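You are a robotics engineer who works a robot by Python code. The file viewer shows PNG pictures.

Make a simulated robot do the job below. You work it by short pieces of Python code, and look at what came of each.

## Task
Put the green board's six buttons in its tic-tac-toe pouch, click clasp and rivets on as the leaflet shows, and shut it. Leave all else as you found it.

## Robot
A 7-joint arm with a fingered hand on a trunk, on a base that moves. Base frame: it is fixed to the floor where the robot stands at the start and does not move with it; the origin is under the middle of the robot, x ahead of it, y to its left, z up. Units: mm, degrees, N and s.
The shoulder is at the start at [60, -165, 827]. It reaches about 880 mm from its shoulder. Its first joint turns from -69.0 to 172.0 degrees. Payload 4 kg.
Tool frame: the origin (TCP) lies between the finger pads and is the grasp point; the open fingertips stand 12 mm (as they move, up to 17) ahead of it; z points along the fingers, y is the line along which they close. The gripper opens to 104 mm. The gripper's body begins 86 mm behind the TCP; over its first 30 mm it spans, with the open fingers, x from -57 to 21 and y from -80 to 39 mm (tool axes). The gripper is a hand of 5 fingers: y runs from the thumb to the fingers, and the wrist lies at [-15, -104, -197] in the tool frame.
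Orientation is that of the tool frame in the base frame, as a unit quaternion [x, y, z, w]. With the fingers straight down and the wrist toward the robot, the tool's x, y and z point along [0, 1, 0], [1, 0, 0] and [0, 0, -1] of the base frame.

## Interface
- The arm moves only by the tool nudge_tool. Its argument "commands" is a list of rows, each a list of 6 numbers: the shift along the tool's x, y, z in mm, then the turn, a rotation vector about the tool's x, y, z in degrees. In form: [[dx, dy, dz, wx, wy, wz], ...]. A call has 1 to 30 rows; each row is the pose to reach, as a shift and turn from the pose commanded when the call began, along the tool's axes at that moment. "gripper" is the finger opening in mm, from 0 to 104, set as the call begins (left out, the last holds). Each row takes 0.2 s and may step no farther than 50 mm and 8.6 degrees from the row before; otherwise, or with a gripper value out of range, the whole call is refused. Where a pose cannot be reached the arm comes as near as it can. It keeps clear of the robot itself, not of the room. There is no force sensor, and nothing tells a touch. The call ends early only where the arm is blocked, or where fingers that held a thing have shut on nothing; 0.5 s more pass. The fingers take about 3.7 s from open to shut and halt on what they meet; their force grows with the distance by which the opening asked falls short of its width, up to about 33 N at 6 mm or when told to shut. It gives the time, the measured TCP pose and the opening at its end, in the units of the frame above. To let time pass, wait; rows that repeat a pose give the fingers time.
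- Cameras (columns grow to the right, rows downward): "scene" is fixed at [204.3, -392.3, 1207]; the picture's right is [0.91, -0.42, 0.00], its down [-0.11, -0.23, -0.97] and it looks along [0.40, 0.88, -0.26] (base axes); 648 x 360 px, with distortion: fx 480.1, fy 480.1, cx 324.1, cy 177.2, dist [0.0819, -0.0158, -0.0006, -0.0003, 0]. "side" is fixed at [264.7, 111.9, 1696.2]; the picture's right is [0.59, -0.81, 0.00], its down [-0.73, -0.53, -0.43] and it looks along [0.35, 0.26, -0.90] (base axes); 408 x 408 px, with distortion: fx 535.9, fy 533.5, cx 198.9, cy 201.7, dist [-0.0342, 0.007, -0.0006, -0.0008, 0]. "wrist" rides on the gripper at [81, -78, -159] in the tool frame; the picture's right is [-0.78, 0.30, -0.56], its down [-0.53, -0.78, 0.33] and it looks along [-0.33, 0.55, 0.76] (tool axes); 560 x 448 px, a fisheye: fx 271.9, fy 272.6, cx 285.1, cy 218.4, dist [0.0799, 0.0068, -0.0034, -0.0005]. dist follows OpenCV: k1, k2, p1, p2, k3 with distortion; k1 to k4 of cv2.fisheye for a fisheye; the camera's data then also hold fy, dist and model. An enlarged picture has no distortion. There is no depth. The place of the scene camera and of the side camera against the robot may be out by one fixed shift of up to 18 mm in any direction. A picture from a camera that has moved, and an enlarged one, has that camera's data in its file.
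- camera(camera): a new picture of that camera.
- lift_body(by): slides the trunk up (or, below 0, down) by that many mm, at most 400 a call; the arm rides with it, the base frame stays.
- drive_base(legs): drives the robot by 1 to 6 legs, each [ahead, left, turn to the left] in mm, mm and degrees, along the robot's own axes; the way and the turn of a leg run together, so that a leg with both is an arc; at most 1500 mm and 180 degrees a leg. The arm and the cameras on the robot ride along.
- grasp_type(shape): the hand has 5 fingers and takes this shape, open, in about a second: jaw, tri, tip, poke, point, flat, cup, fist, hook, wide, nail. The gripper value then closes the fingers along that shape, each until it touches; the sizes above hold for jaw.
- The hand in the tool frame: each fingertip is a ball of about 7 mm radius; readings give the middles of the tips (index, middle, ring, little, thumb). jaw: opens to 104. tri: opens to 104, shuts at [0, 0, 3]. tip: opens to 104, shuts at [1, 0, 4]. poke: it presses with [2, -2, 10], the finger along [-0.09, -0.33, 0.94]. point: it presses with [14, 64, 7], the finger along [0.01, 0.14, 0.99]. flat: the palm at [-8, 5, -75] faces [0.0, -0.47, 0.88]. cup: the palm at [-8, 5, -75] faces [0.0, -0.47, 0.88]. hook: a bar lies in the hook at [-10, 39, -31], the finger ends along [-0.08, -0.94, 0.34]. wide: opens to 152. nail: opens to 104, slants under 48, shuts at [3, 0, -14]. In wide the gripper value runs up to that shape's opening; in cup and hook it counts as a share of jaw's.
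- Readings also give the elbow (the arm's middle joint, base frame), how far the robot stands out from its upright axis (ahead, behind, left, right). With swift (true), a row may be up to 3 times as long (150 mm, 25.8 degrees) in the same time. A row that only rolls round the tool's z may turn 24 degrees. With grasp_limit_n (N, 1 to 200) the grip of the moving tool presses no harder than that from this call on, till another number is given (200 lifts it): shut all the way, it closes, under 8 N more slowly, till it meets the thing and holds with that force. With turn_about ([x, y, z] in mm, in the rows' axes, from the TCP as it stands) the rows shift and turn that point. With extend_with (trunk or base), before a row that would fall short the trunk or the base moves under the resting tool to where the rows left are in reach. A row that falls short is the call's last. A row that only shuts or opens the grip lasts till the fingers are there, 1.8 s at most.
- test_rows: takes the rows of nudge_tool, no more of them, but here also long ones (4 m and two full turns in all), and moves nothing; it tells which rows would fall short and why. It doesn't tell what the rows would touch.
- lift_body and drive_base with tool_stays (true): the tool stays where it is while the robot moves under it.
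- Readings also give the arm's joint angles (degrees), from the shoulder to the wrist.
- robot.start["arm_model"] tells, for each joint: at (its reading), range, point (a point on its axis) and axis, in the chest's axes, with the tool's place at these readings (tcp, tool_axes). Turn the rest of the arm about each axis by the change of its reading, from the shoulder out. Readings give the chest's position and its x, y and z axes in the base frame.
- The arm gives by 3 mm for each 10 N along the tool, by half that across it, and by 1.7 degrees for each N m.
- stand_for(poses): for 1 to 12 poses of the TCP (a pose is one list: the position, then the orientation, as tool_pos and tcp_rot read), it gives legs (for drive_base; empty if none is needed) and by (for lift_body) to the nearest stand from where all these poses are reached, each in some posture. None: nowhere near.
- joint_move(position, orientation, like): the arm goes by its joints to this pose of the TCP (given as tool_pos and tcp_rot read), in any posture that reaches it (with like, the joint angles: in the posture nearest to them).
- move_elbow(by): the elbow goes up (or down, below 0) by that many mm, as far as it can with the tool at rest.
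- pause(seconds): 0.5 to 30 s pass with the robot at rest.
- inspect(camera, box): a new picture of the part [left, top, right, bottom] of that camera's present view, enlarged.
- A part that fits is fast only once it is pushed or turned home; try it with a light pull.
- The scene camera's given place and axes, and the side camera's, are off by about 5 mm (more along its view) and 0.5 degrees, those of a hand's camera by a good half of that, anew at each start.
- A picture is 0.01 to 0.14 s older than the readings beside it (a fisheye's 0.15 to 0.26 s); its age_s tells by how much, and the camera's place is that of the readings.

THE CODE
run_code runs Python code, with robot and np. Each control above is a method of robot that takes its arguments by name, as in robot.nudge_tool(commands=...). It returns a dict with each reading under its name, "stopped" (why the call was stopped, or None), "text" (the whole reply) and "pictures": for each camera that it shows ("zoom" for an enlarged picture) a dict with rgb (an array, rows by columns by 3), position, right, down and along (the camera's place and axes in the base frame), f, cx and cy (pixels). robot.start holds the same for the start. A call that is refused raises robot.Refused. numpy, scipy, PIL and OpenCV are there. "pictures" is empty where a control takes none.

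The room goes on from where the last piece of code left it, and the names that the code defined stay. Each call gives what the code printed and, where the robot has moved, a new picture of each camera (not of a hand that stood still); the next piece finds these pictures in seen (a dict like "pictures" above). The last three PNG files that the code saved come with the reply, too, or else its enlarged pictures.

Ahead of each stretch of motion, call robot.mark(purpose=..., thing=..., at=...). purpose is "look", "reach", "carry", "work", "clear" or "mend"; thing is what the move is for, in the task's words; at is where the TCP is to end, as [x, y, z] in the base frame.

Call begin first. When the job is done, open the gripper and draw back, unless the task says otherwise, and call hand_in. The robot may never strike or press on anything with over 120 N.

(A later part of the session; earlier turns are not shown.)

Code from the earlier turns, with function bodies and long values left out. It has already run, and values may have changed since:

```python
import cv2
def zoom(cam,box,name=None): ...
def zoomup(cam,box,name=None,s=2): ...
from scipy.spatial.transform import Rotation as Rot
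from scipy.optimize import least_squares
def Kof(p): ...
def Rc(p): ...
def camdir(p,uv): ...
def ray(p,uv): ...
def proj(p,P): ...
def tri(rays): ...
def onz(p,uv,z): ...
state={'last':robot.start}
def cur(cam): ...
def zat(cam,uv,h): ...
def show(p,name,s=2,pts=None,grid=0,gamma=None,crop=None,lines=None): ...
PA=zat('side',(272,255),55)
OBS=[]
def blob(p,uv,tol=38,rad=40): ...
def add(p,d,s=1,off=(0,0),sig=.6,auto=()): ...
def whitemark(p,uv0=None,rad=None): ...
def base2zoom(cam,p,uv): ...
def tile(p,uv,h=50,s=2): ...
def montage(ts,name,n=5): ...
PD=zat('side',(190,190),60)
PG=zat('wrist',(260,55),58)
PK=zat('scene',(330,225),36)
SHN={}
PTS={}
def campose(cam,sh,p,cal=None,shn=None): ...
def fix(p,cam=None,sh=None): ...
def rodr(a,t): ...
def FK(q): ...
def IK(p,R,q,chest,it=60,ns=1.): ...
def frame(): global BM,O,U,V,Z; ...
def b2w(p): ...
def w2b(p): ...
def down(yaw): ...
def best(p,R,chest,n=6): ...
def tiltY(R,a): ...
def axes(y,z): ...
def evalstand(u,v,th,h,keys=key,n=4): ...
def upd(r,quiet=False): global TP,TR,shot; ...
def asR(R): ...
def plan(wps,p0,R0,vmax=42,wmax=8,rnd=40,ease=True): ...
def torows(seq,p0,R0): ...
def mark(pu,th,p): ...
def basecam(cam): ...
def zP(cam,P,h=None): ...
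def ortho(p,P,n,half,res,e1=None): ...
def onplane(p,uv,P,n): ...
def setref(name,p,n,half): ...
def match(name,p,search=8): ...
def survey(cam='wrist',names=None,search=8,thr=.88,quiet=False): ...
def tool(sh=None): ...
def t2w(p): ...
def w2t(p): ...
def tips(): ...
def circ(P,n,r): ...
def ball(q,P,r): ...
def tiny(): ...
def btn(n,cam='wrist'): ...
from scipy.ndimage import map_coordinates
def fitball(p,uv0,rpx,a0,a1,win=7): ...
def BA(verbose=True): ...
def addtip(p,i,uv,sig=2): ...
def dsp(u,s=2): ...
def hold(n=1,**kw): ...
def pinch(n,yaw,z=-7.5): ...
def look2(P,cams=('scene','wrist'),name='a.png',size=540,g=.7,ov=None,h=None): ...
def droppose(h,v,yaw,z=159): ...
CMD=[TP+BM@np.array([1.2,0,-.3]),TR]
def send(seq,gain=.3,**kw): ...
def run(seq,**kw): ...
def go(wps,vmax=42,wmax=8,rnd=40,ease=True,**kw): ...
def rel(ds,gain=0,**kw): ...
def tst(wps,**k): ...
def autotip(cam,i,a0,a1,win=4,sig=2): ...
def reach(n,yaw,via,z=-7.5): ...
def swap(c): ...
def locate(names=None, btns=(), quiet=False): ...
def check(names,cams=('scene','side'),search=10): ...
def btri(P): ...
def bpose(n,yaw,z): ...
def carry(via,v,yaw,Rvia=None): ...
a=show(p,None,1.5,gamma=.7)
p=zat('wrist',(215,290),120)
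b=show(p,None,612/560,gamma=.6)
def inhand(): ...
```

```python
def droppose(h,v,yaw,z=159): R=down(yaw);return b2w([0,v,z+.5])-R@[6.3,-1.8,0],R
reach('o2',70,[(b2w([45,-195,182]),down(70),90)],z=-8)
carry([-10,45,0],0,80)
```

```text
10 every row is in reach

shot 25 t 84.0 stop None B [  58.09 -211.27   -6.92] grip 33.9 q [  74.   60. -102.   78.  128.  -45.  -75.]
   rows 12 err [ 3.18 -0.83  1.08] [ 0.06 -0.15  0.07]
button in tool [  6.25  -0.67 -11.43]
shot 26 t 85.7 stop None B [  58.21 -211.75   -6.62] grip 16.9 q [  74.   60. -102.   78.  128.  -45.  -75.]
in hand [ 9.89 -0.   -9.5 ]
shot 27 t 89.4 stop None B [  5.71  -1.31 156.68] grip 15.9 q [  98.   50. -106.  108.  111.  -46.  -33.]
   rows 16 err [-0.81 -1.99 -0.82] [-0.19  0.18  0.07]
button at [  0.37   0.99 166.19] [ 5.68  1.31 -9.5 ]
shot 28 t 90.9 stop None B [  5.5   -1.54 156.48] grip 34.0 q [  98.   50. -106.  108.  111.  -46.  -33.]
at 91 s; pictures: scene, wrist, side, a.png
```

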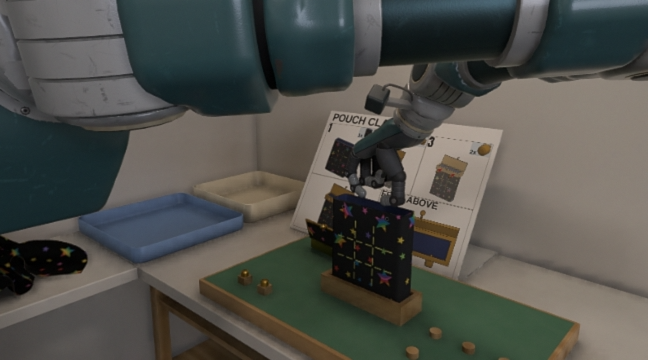

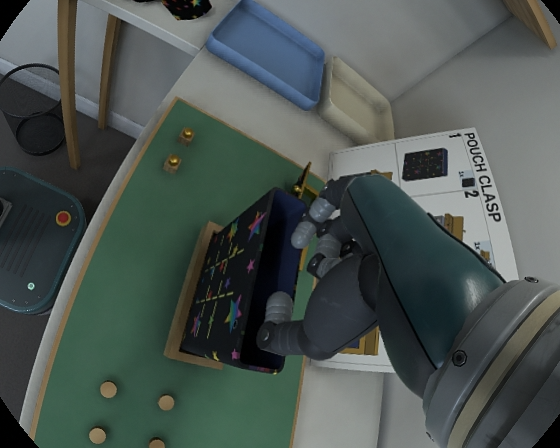

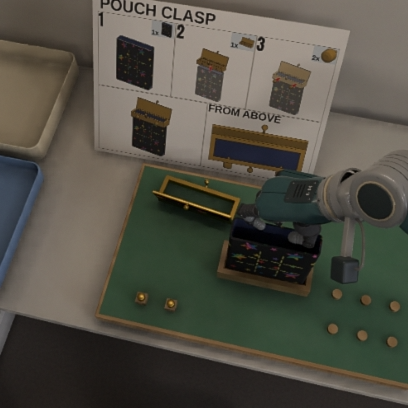

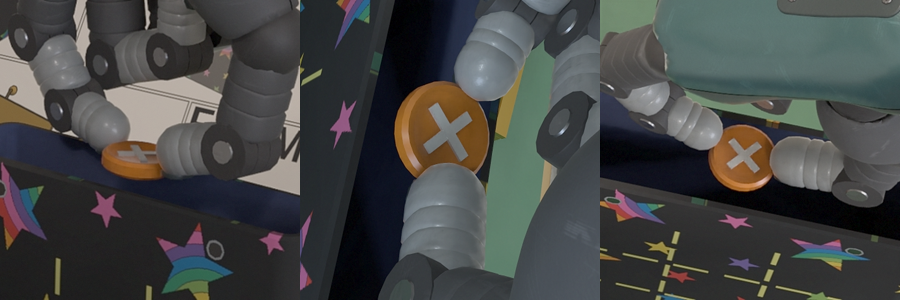

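```python
survey(quiet=True);BA()
ps=look2(t2w([3,45,-30]),('scene','wrist','side'),size=450,ov=lambda q:[ball(q,t2w([5,56,-37]),9),ball(q,t2w([3,40,-19]),8)])
w=[(b2w([112,16,185]),down(134),45),bpose('o1',134,-8)]
tst(w)
ch=np.array(state['last']['chest position']);H=np.array(state['last']['chest axes']).T
def ikb(p,R,q=None,ns=0): 
    q,e,ps=IK(H.T@(p-ch),H.T@asR(R).as_matrix(),state['last']['joint angles'] if q is None else q,np.zeros(3),40,ns);return q,e,w2b(ps@H.T+ch)
print(ikb(*w[-1]))
```

```text
rms 2.14 [(32.0, 'LredS', 'wrist', 28), (3.1, 'cA', 'wrist', 0), (2.4, 'T:4_10', 'side', 10)]
wrist [ 0.79  3.63  1.11 -0.11  0.15 -0.19] sd [0.3  0.26 0.39] O [555.85 202.17 827.5 ] shn [-0.87 -0.28 -0.53 -0.03  0.01  0.1 ]
13 every row is in reach

(array([  73.79,    7.81,  -99.33,   27.71,  125.95,  -87.56, -120.04]), np.float64(1.6513548961213434e-13), array([[-418.09,  -36.6 ,  394.3 ],
       [-418.35, -106.6 ,  394.11],
       [-321.44, -120.81,  365.69],
       [ -93.48, -134.33,  295.67],
       [   4.11, -118.97,  262.16],
       [ 196.05,  -46.76,  189.24],
       [ 173.09,  -22.9 ,  145.34]]))
at 91 s; pictures: scene, wrist, side, a.png
```

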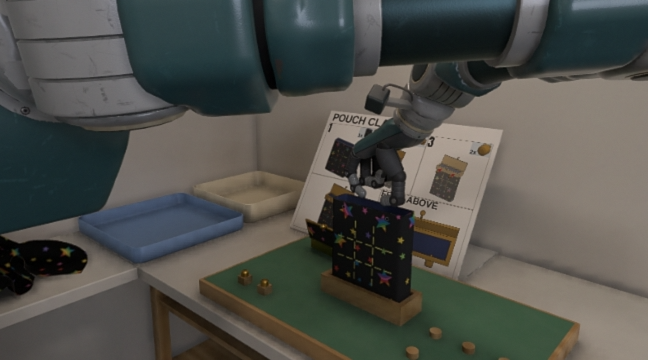

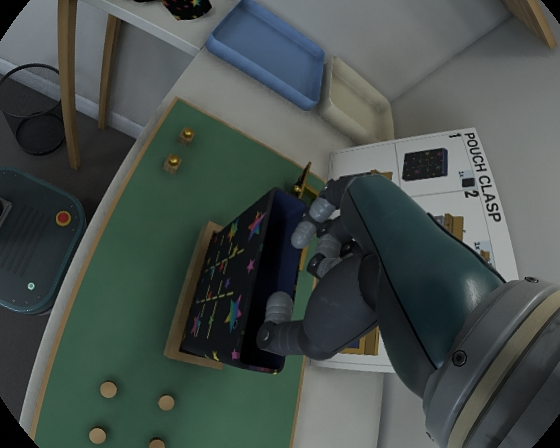

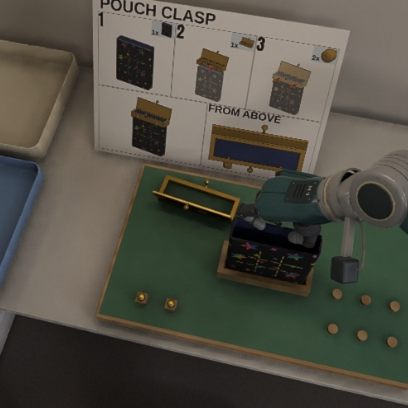

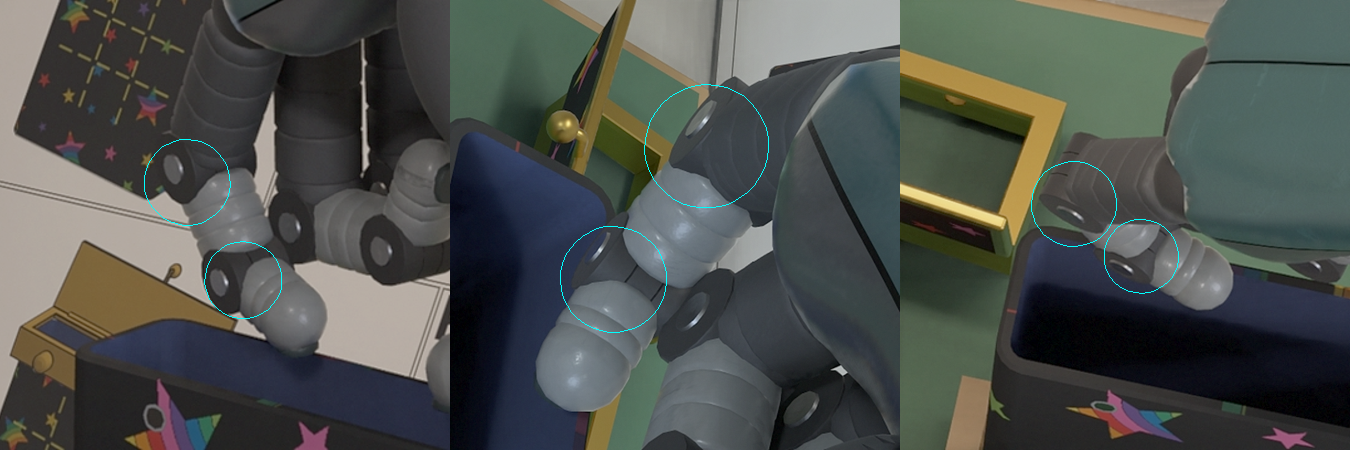

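```python
OBS[:]=[o for o in OBS if not(o[0]=='LredS' and o[2]==28)];BA()
reach('o1',131,[(b2w([112,4,185]),down(131),45)],z=-8)
look2(PTS['o1']+BM@[-15,25,10],('wrist','side'),size=500);
```

```text
rms 0.65 [(3.1, 'cA', 'wrist', 0), (2.4, 'T:4_10', 'side', 10), (2.1, 'b1FRt', 'scene', -1)]
wrist [ 0.78  3.66  1.11 -0.11  0.15 -0.19] sd [0.3  0.26 0.39] O [555.85 202.17 827.49] shn [-0.9  -0.29 -0.47 -0.07  0.    0.09]
13 every row is in reach

shot 29 t 94.0 stop None B [113.79  20.5   -7.19] grip 34.1 q [  74.   10.  -97.   31.  125.  -86. -116.]
   rows 14 err [0.92 2.51 0.81] [0.1  0.13 0.31]
button in tool [  5.36  -1.63 -11.69]
at 94 s; pictures: scene, wrist, side, a.png
```

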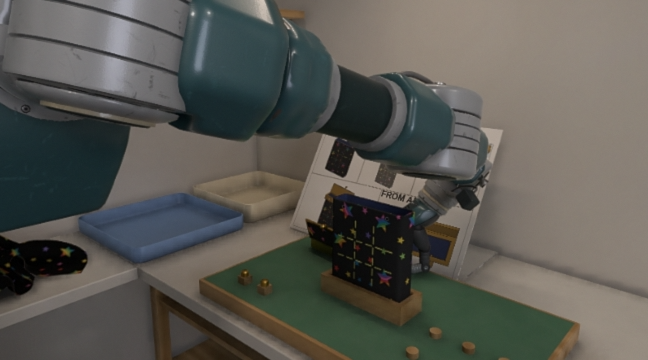

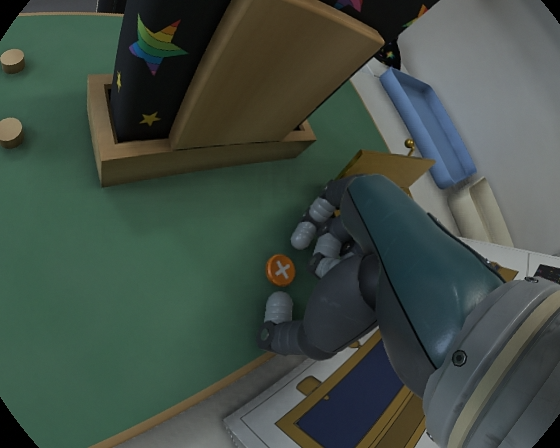

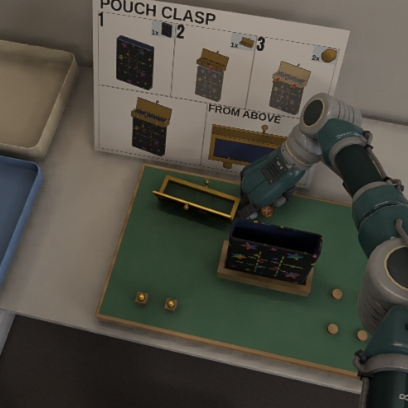

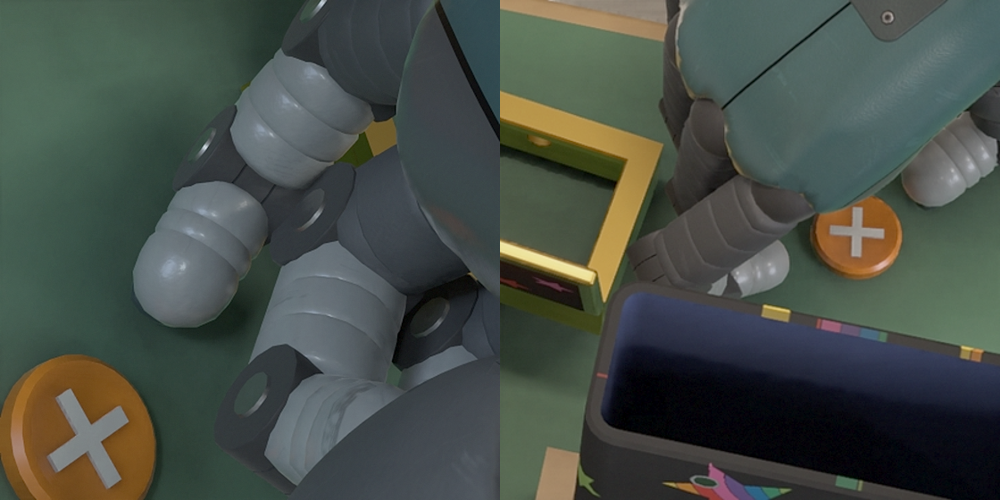

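```python
carry([-15,0,0],32,131)
p=zP('wrist',b2w([0,0,10]),50);show(p,'b.png',1.5,gamma=.4);
```

```text
shot 30 t 95.7 stop None B [115.3   20.72  -6.99] grip 16.2 q [  74.   10.  -97.   31.  125.  -86. -116.]
in hand [ 6.78 -0.39 -9.5 ]
shot 31 t 98.7 stop None B [  2.01  36.56 156.71] grip 14.5 q [ 90.  33. -97.  87. 127. -77. -84.]
   rows 13 err [-1.56 -0.93 -0.79] [-0.13  0.1   0.15]
button at [ -3.4   29.23 166.23] [ 8.92 -1.97 -9.5 ]
shot 32 t 99.2 stop None B [  5.95  36.59 157.11] grip 14.5 q [ 90.  33. -97.  86. 127. -78. -84.]
   rows 1 err [-0.55 -0.62 -0.16] [-0.11  0.18  0.26]
shot 33 t 100.6 stop None B [  5.58  36.75 157.31] grip 33.7 q [ 90.  33. -97.  86. 127. -78. -84.]
at 101 s; pictures: scene, wrist, side, a.png, b.png
```

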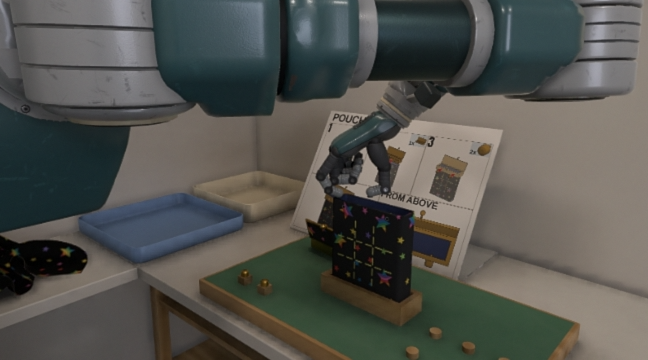

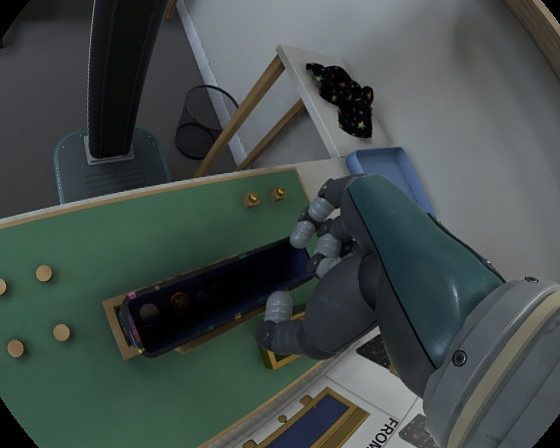

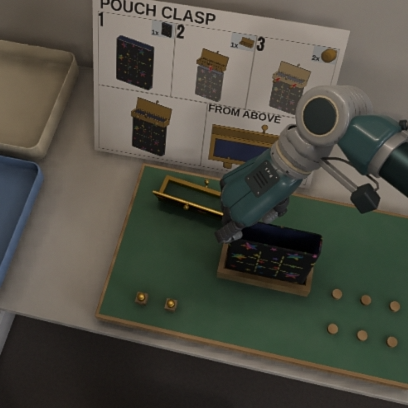

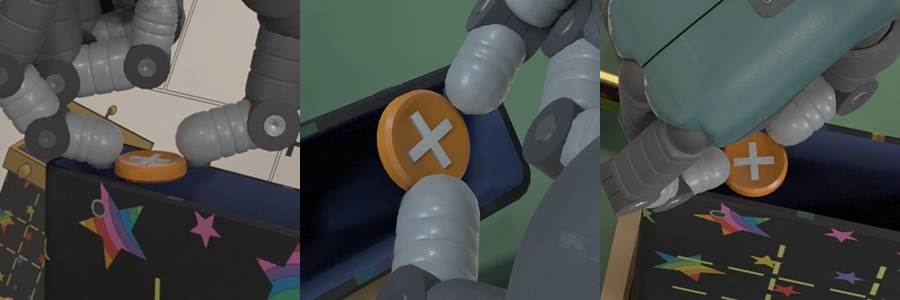

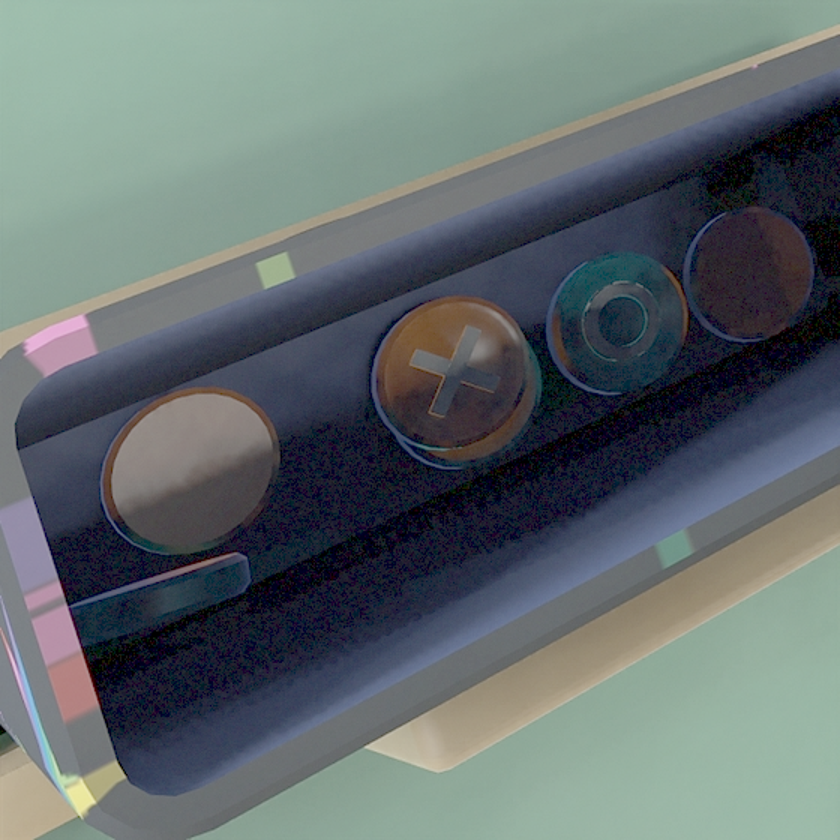

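```python
survey(quiet=True);BA()
def edgepts(p,A,B,n=14,win=4,t0=.08,t1=.92):
    q=fix(p);g=cv2.GaussianBlur(p['rgb'].astype(np.float32),(0,0),.8);H,W=g.shape[:2]
    uv=proj(q,A+np.linspace(t0,t1,n)[:,None]*(B-A));d=uv[-1]-uv[0];d/=np.linalg.norm(d);nn=np.array([-d[1],d[0]]);out=[]
    for u in uv:
        if not(win+3<u[0]<W-win-3 and win+3<u[1]<H-win-3): continue
        s=np.arange(-win,win+.01,.1);v=0
        for k in(-2,-1,0,1,2):
            xy=u+k*d+s[:,None]*nn;v=v+np.array([map_coordinates(g[...,c],[xy[:,1],xy[:,0]],order=1) for c in range(3)])/5
        gr=np.linalg.norm(v[:,14:]-v[:,:-14],axis=0);i=gr.argmax()
        if 0<i<len(gr)-1 and gr[i]>4: out.append(u+s[i+7]*nn)
    return np.array(out).reshape(-1,2)
def lineres(q,E,A,B):
    n=np.cross(A-q['position'],B-q['position']);n/=np.linalg.norm(n)
    return (camdir(q,E)@Rc(q).T)@n*np.linalg.norm((A+B)/2-q['position'])
def fitedges(model,x0,pics,sel,prior,wins=(8,3)):
    x=np.array(x0,float)
    for win in wins:
        M=model(x);D=[(fix(pics[c]),k,edgepts(pics[c],*M[k],win=win)) for c in pics for k in sel[c]];D=[d for d in D if len(d[2])>2]
        f=lambda y:np.concatenate([lineres(q,E,*model(y)[k])/.15 for q,k,E in D]+[(y-x0)/np.array(prior)])
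        x=least_squares(f,x,loss='cauchy',f_scale=2).x
    print('   edge res',[(q['cam'][:2],k,round(float(np.median(lineres(q,E,*model(x)[k]))),2)) for q,k,E in D])
    return x
def claspE(P,R,L=140.2,W=45.2,H=19,l=126,w=31):
    T=lambda *a:P+R@np.array(a,float);E={}
    for nm,(a,b,z) in dict(t=(W/2,L/2,H),i=(w/2,l/2,H),b=(W/2,L/2,0)).items():
        E[nm+'F']=(T(a,-b,z),T(a,b,z));E[nm+'B']=(T(-a,-b,z),T(-a,b,z));E[nm+'+']=(T(-a,b,z),T(a,b,z));E[nm+'-']=(T(-a,-b,z),T(a,-b,z))
    for s,a in(('F',1),('B',-1)):
        for t,b in(('+',1),('-',-1)): E['v'+s+t]=(T(a*W/2,b*L/2,0),T(a*W/2,b*L/2,H))
    return E
def yawM(a): return BM@Rot.from_euler('z',a,degrees=True).as_matrix()
m=lambda x:claspE(b2w([x[0],x[1],x[8]]),yawM(x[2]),*x[3:8])
x=fitedges(m,[103.4,138.3,-7.4,140.2,45.2,19,126,31,0],{'side':PD,'wrist':PG,'scene':PK},{'side':['tF','t+','t-','iF','i+','i-','bB'],'wrist':['bB','vB+','vB-'],'scene':['vB+','tB']},[3,3,2,2,2,1,2,2,.3],(4,2.5));print(x);CL=x
def pouchE(x):
    R=yawM(x[2]);P=b2w([x[0],x[1],0]);E=claspE(P,R,*x[3:8])
    return {k:(a+(b-a)/np.linalg.norm(b-a)*4,b-(b-a)/np.linalg.norm(b-a)*4) for k,(a,b) in E.items()}
pw=zP('wrist',b2w([0,0,159]),115)
y=fitedges(pouchE,[0,0,0,131.5,36.5,159.6,125.4,30],{'side':PA,'wrist':pw,'scene':PK},{'side':['tB','t+','t-','iF','iB','i+','i-'],'wrist':['tF','tB','t+','t-','iF','iB','i+','i-'],'scene':['tB','t+','iF']},[2,2,2,2,2,1,2,2],(3,2));print(y);PO=y
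q=fix(pw);a=show(pw,None,1.4,gamma=.6,lines=[proj(q,np.array(e)) for k,e in pouchE(y).items() if k[0] in'ti'])
p=zP('side',b2w([103,138,19]),55);q=fix(p);b=show(p,None,784/408,gamma=.7,lines=[proj(q,np.array(e)) for k,e in m(x).items() if k[0] in'ti']);montage([a,b],'a.png')
```

```text
rms 0.65 [(3.1, 'cA', 'wrist', 0), (2.4, 'T:4_10', 'side', 10), (2.2, 'T:0_14', 'side', 14)]
wrist [ 0.87  3.59  1.02 -0.1   0.13 -0.19] sd [0.29 0.25 0.37] O [555.73 201.99 827.55] shn [ 0.32  0.23  0.38  0.06 -0.   -0.1 ]
   edge res [('si', 'tF', -0.01), ('si', 't+', -0.59), ('si', 't-', 0.06), ('si', 'iF', -0.0), ('si', 'i+', -0.05), ('si', 'i-', -0.06), ('si', 'bB', -0.04), ('wr', 'bB', 0.02), ('wr', 'vB+', 0.17), ('wr', 'vB-', 0.0), ('sc', 'vB+', 0.11), ('sc', 'tB', -0.15)]
[103.58 138.42  -7.2  140.41  45.47  18.69 126.66  31.21  -0.52]
   edge res [('si', 'tB', 0.25), ('si', 't+', -0.0), ('si', 't-', -0.02), ('si', 'iF', 0.01), ('si', 'iB', 0.0), ('si', 'i+', 0.02), ('si', 'i-', 0.05), ('wr', 'tB', -0.07), ('wr', 't+', -0.37), ('wr', 't-', 0.08), ('wr', 'i+', -0.02), ('wr', 'i-', -0.03), ('sc', 'tB', -0.29), ('sc', 't+', 0.01)]
[  0.35  -0.09  -0.06 131.96  37.5  159.26 126.    29.94]
at 101 s; pictures: a.png
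```

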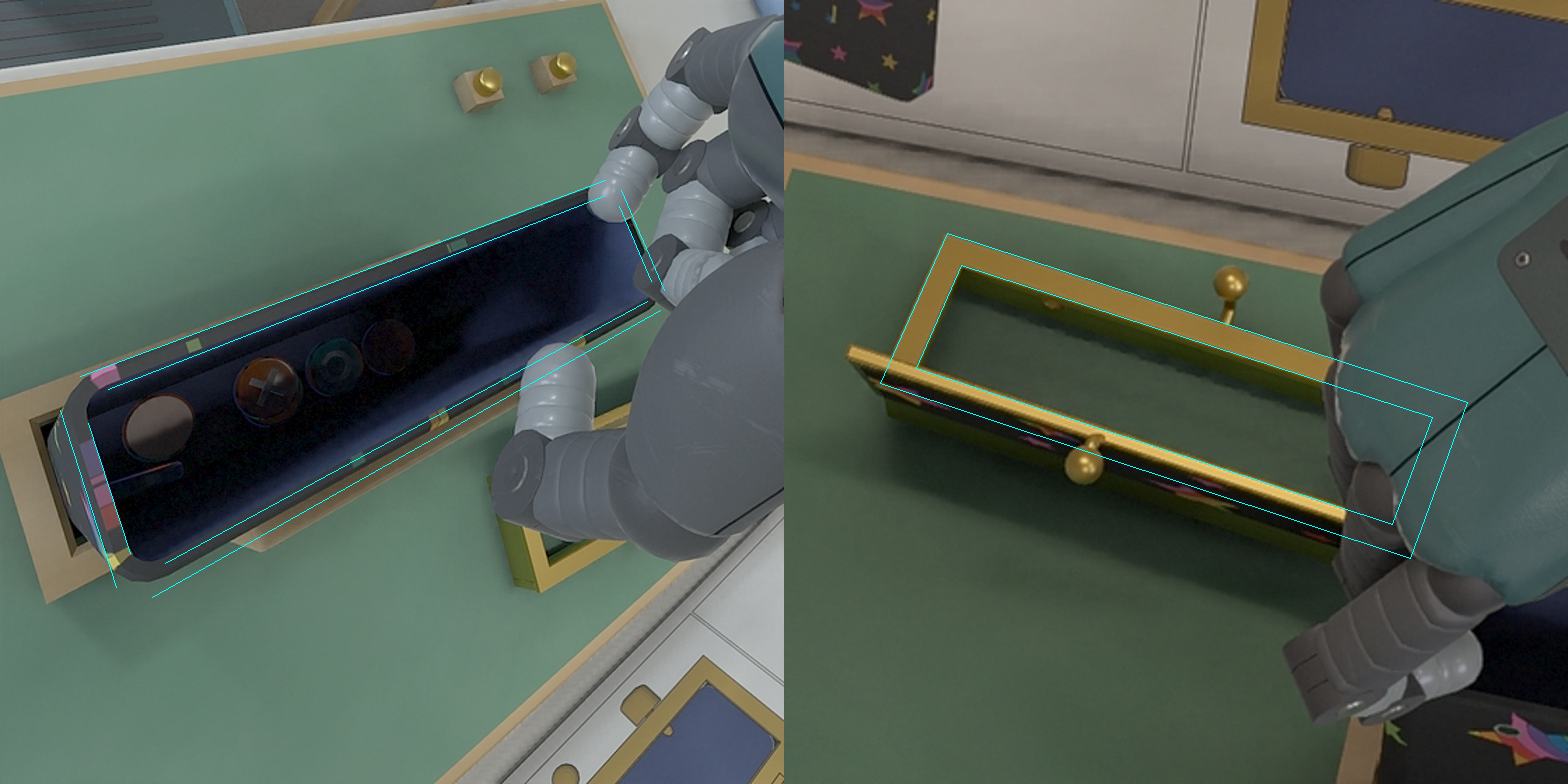

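```python
cp=basecam('wrist');look2(cp['position'],('side',),size=500,ov=lambda q:[ball(q,cp['position'],2),ball(q,cp['position']-cp['along']*15,25)])
RC0=yawM(CL[2]);PC0=b2w([CL[0],CL[1],CL[8]])
Rg=tiltY(down(90+CL[2]),15);print(Rg.T@BM)
def gpose(h): return PC0+RC0@[-6,0,h]-Rg@[0,0,-13],Rg
print('cam',w2b(gpose(12)[0]+Rg@[81,-76,-157]))
w=[(b2w([50,90,190]),None,60),gpose(110)]
tst(w);tst(w+[gpose(12)])
q=state['last']['joint angles']
for p,R in plan(w+[gpose(12)],*CMD): q,e,ps=ikb(p,R,q)
print(q,ps[3:6])
```

```text
[[-0.96  0.12  0.26]
 [ 0.13  0.99  0.  ]
 [-0.26  0.03 -0.97]]
cam [ 47.45  68.91 171.54]
9 every row is in reach

11 every row is in reach

[  74.75   10.68 -102.08   49.43  130.1   -55.82  -57.67] [[ -93.86 -151.28  300.57]
 [  -8.4  -104.49  263.28]
 [ 146.1    27.65  185.55]]
at 101 s; pictures: scene, wrist, side, a.png
```

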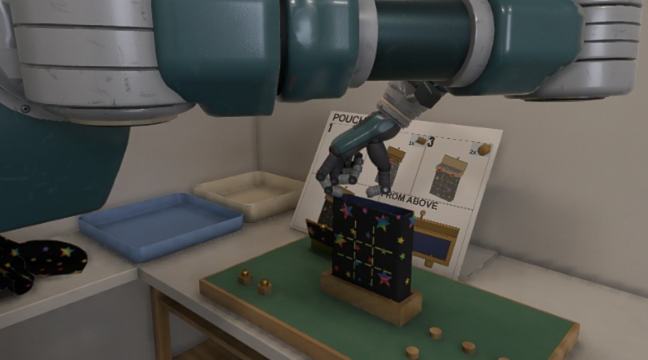

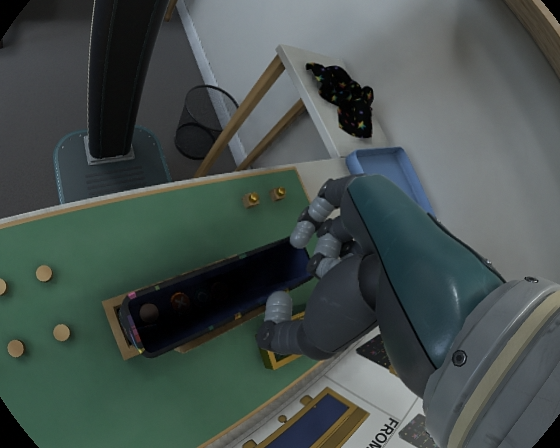

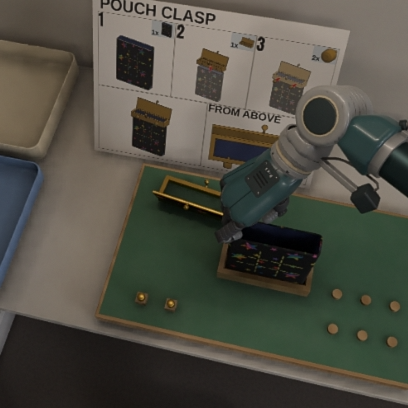

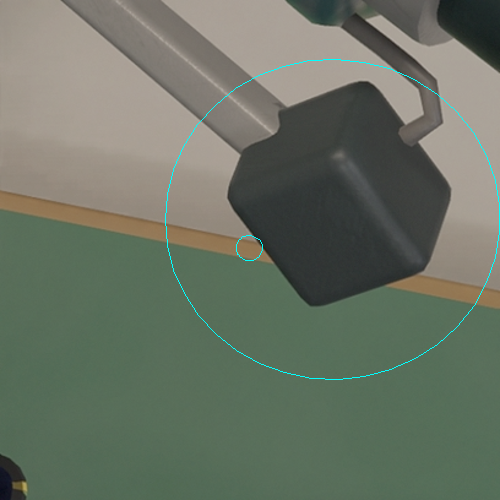

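```python
mark('reach','clasp',gpose(12)[0]);go(w)
r=upd(robot.grasp_type(shape='wide'));print(r['fingertips'],r['grip_width'])
print(((tips()-PC0)@RC0))
look2(t2w([0,0,-30]),('scene','side'),size=500,h={'scene':70,'side':80});
```

```text
shot 34 t 102.8 stop None B [ 94.67 140.58  95.85] grip 34.0 q [  84.   16. -100.   61.  129.  -59.  -48.]
   rows 9 err [ 0.38  0.99 -1.07] [-0.04  0.11 -0.11]
shot 35 t 103.7 stop None B [ 94.82 140.19  96.25] grip 146.3 q [  84.   16. -100.   61.  129.  -59.  -48.]
[[5.6, 82.1, -14.1], [-11.0, 77.1, -9.9], [-28.2, 73.3, -10.5], [-46.3, 68.9, -28.9], [-0.9, -80.9, -11.8]] 146.3
[[-10.61  82.76 111.82]
 [  4.3   77.76 103.41]
 [ 21.06  73.95  99.48]
 [ 43.35  69.56 112.49]
 [ -4.95 -80.24 107.95]]
at 104 s; pictures: scene, wrist, side, a.png
```

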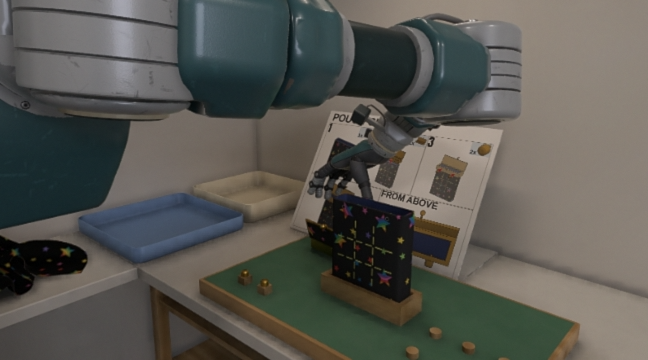

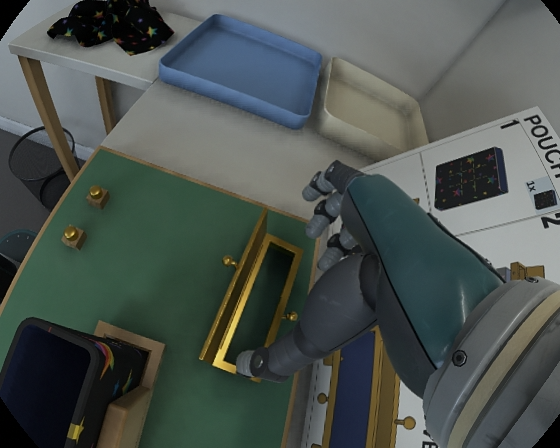

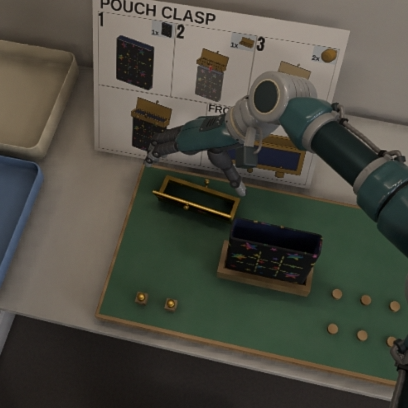

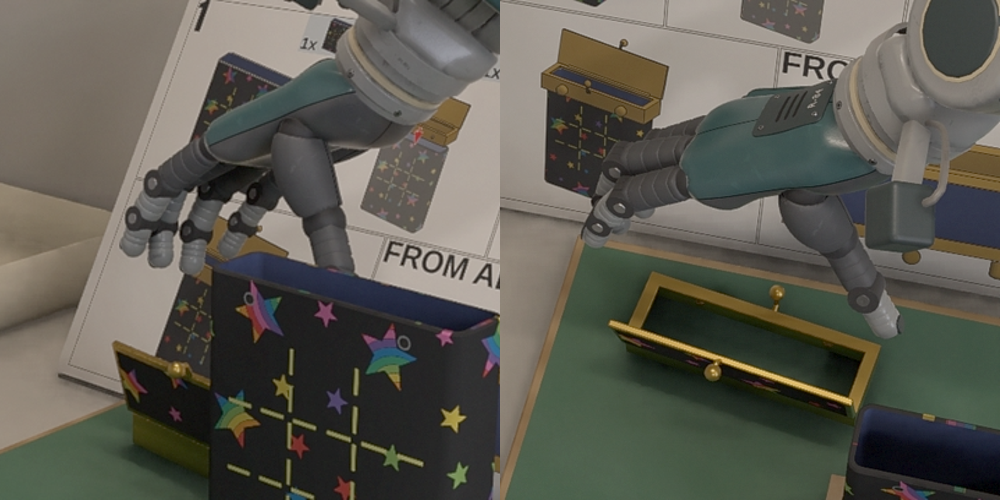

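```python
r=upd(robot.pause(seconds=0.6));print(r['fingertips'],r['grip_width'])
survey(quiet=True);BA()
pw=zP('wrist',b2w([103,138,19]),95);ps=zP('side',b2w([103,138,19]),50)
CL=fitedges(m,CL,{'side':ps,'wrist':pw},{'side':['tF','t+','t-','iF','i+','i-','bB'],'wrist':['tF','t+','iF','i+','iB']},[3,3,2,.3,.3,.3,.3,.3,.3],(4,2.5));print(CL)
q=fix(pw);show(pw,'a.png',1.5,gamma=.6,lines=[proj(q,np.array(e)) for k,e in m(CL).items() if k[0] in'ti']+[ball(q,t,7) for t in tips()]);
```

```text
shot 36 t 104.3 stop None B [ 94.82 140.19  96.25] grip 151.5 q [  84.   16. -100.   61.  129.  -59.  -48.]
[[5.6, 82.1, -14.1], [-10.6, 82.7, -13.3], [-26.8, 82.3, -17.3], [-45.4, 77.0, -36.5], [0.3, -83.7, -16.0]] 151.5
rms 0.64 [(3.1, 'cA', 'wrist', 0), (2.4, 'T:4_10', 'side', 10), (2.1, 'b1FRt', 'scene', -1)]
wrist [ 0.97  3.65  1.01 -0.09  0.14 -0.13] sd [0.29 0.25 0.37] O [555.97 202.14 827.36] shn [-1.44 -0.53 -0.03 -0.06  0.08  0.09]
   edge res [('si', 'tF', 0.01), ('si', 't+', -0.09), ('si', 't-', -0.22), ('si', 'iF', 0.08), ('si', 'i+', 0.08), ('si', 'i-', 0.21), ('si', 'bB', -0.02), ('wr', 'tF', -0.04), ('wr', 't+', -0.08), ('wr', 'iF', -0.05), ('wr', 'i+', 0.13), ('wr', 'iB', 0.0)]
[102.51 138.37  -7.22 140.86  45.2   18.98 126.03  30.43   1.63]
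at 104 s; pictures: scene, wrist, side, a.png
```

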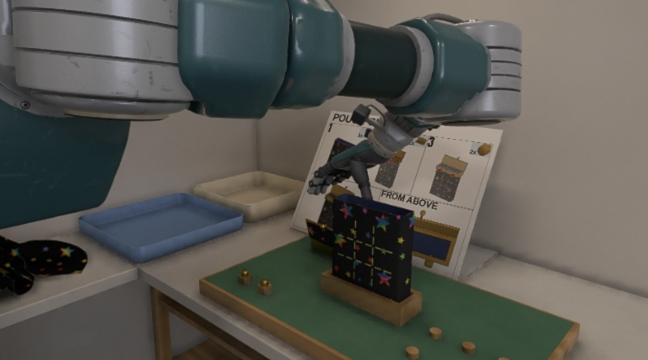

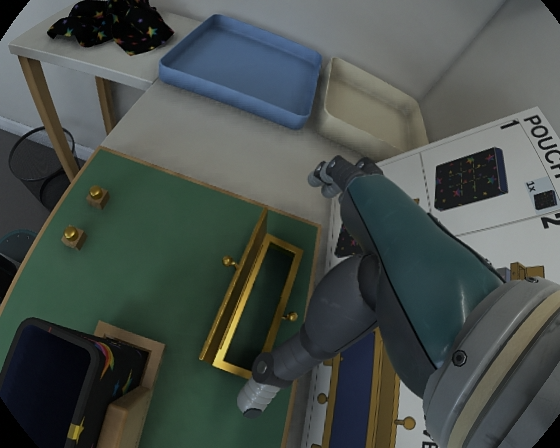

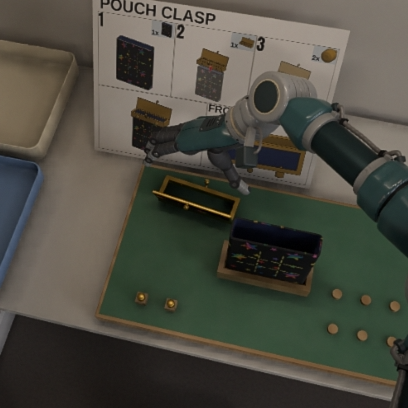

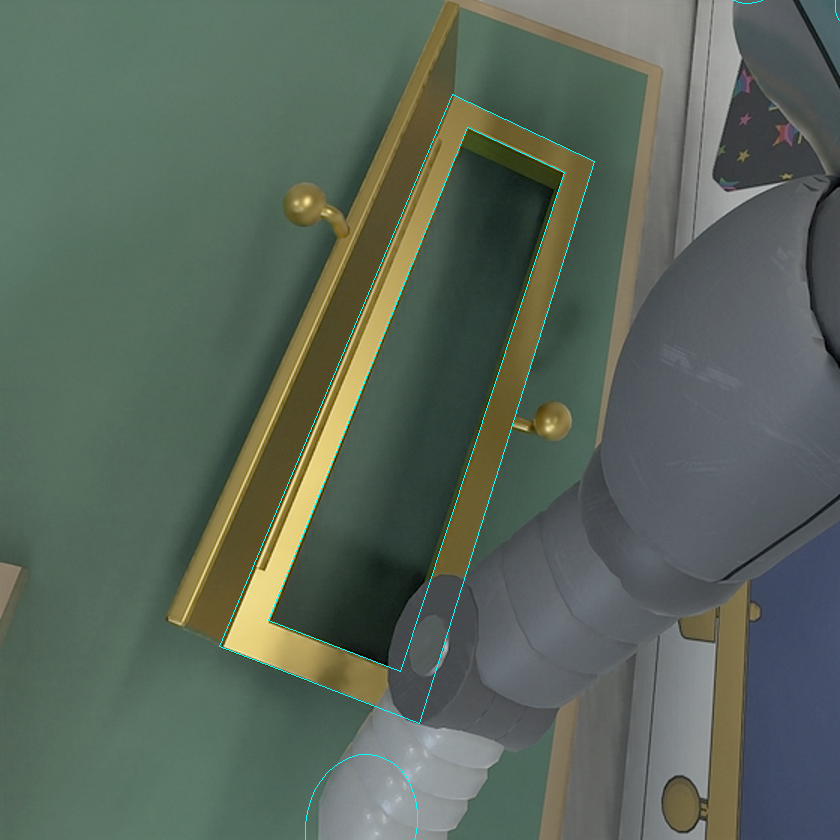

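```python
print(w2t(onplane(fix(pw),dsp((430,645),1.5),t2w([8,0,0]),TR.apply([1,0,0]))))
a=look2(t2w([0,-75,-25]),('scene','side','wrist'),size=450,ov=lambda q:[ball(q,tips()[4],8)]);
a=look2(t2w([0,75,-25]),('scene','side','wrist'),size=450,name='b.png');
print({k:v.round(2).tolist() for k,v in SHN.items()})
```

```text
[  8.14 -64.15 -32.63]
{0: [-0.81, -0.32, 0.83, 0.12, -0.04, 0.07], 3: [0.1, -0.1, 0.23, 0.02, -0.11, -0.05], 10: [1.2, 0.34, -0.35, -0.03, -0.1, 0.04], 4: [0.11, -0.0, 0.07, -0.0, 0.0, 0.0], 14: [0.36, 0.6, -0.03, 0.06, -0.01, -0.06], 16: [0.01, 0.14, 0.29, 0.01, 0.03, -0.01], 19: [0.03, -0.19, 0.13, 0.01, -0.04, 0.06], 21: [-0.18, -0.15, -0.38, -0.05, 0.01, -0.0], 26: [-0.19, -0.16, -0.04, -0.01, 0.04, -0.0], 28: [-0.8, -0.23, -0.5, -0.07, -0.01, 0.08], 33: [0.47, 0.35, 0.4, 0.08, -0.02, -0.12], 36: [-1.44, -0.53, -0.03, -0.06, 0.08, 0.09]}
at 104 s; pictures: a.png, b.png
```

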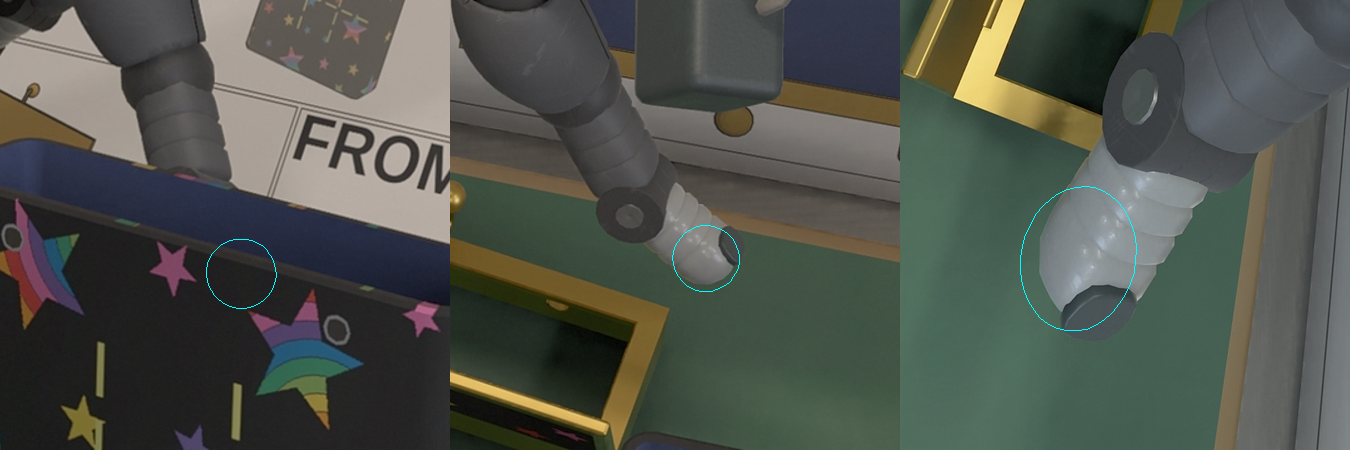

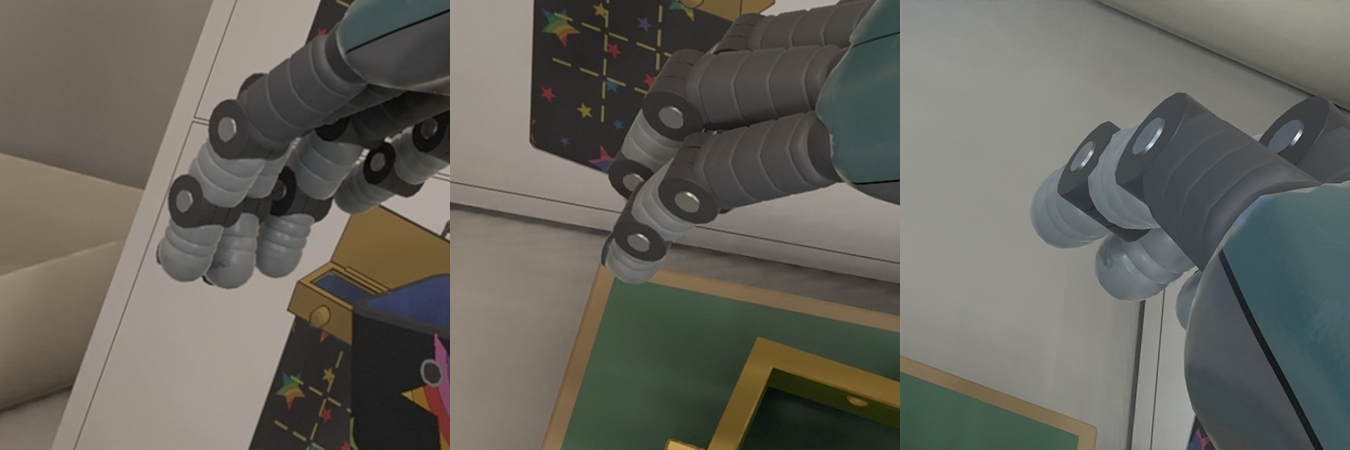

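```python
RC0=yawM(-7.2);PC0=b2w([103.3,138.4,0]);Rg=tiltY(down(82.8),15)
def gpose(h): return PC0+RC0@[-7.5,-2.2,h]-Rg@[0,0,-16],Rg
mark('reach','clasp',gpose(18.5)[0]);r=go([gpose(18.5)],vmax=22)
print((tips()-PC0)@RC0)
look2(tips()[4],('side','wrist'),size=450);look2(tips()[1],('side','wrist'),size=450,name='b.png');
```

```text
shot 37 t 106.2 stop None B [ 91.96 138.48   5.44] grip 151.5 q [  76.   12. -102.   52.  129.  -55.  -56.]
   rows 7 err [0.48 0.81 2.39] [-0.41 -0.02  0.12]
[[-13.22  80.86  19.92]
 [  2.23  81.46  14.97]
 [ 18.91  81.09  14.67]
 [ 41.84  75.94  28.47]
 [ -7.26 -84.92  21.57]]
at 106 s; pictures: scene, wrist, side, a.png, b.png
```

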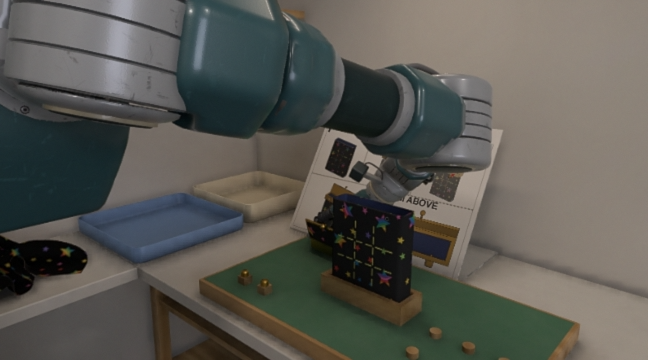

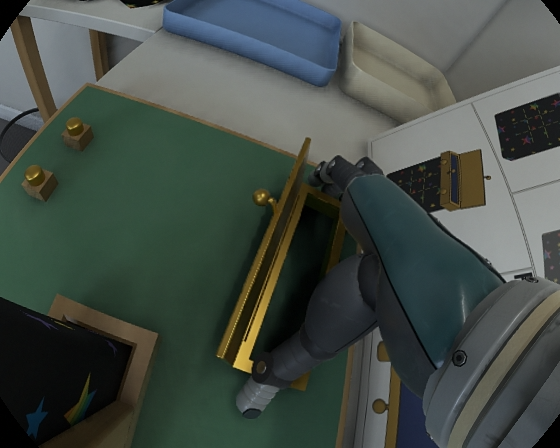

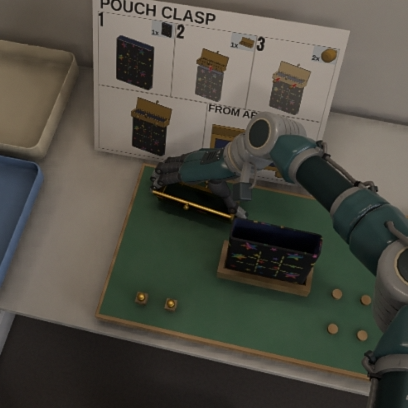

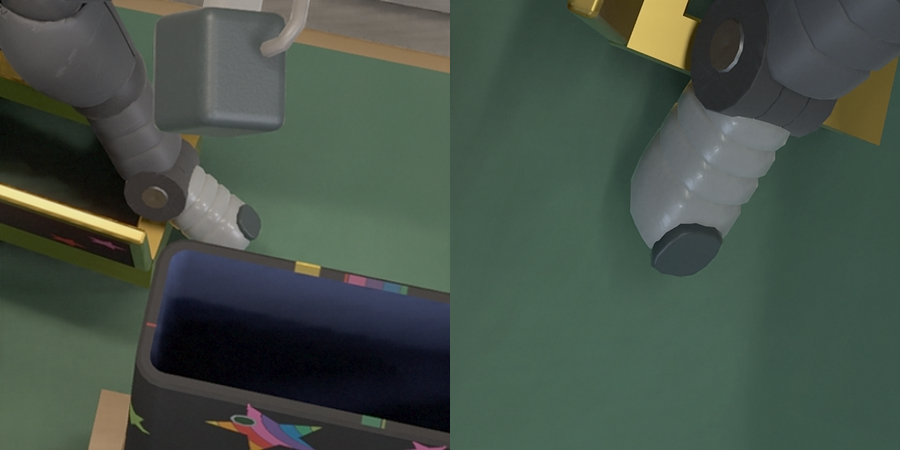

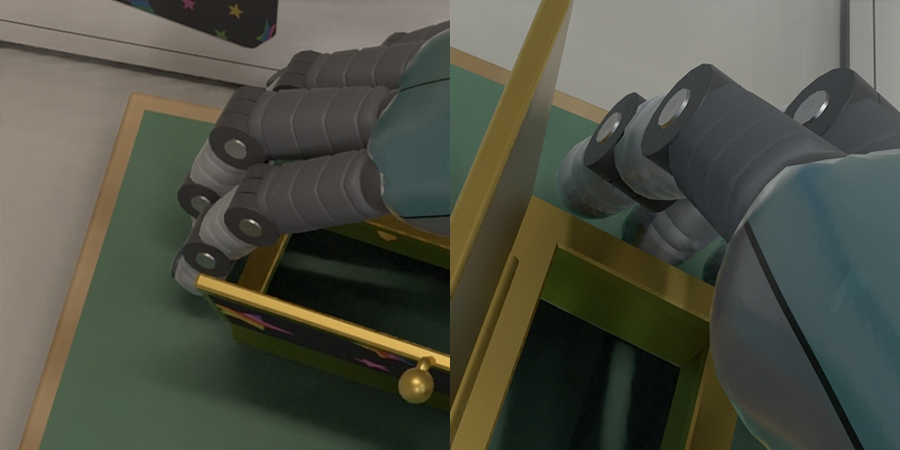

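```python
r=rel([[0,0,-2]]*6,gripper=125,grasp_limit_n=18)
print(r['fingertips']);print((tips()-PC0)@RC0)
look2(tips()[4],('side','wrist'),size=450);look2(tips()[1],('side','wrist'),size=450,name='b.png');
```

```text
shot 38 t 107.5 stop None B [ 92.14 136.66   5.04] grip 146.2 q [  76.   12. -102.   52.  129.  -55.  -56.]
   rows 6 err [ 0.52 -1.26  3.27] [-0.56 -0.08 -0.01]
[[5.9, 77.3, -10.7], [-10.9, 79.4, -10.1], [-26.8, 78.3, -12.3], [-44.3, 71.2, -29.3], [0.8, -83.5, -14.4]]
[[-13.85  74.3   16.  ]
 [  2.24  76.35  11.09]
 [ 18.17  75.24   9.16]
 [ 39.45  68.28  21.19]
 [ -7.9  -86.46  20.13]]
at 108 s; pictures: scene, wrist, side, a.png, b.png
```

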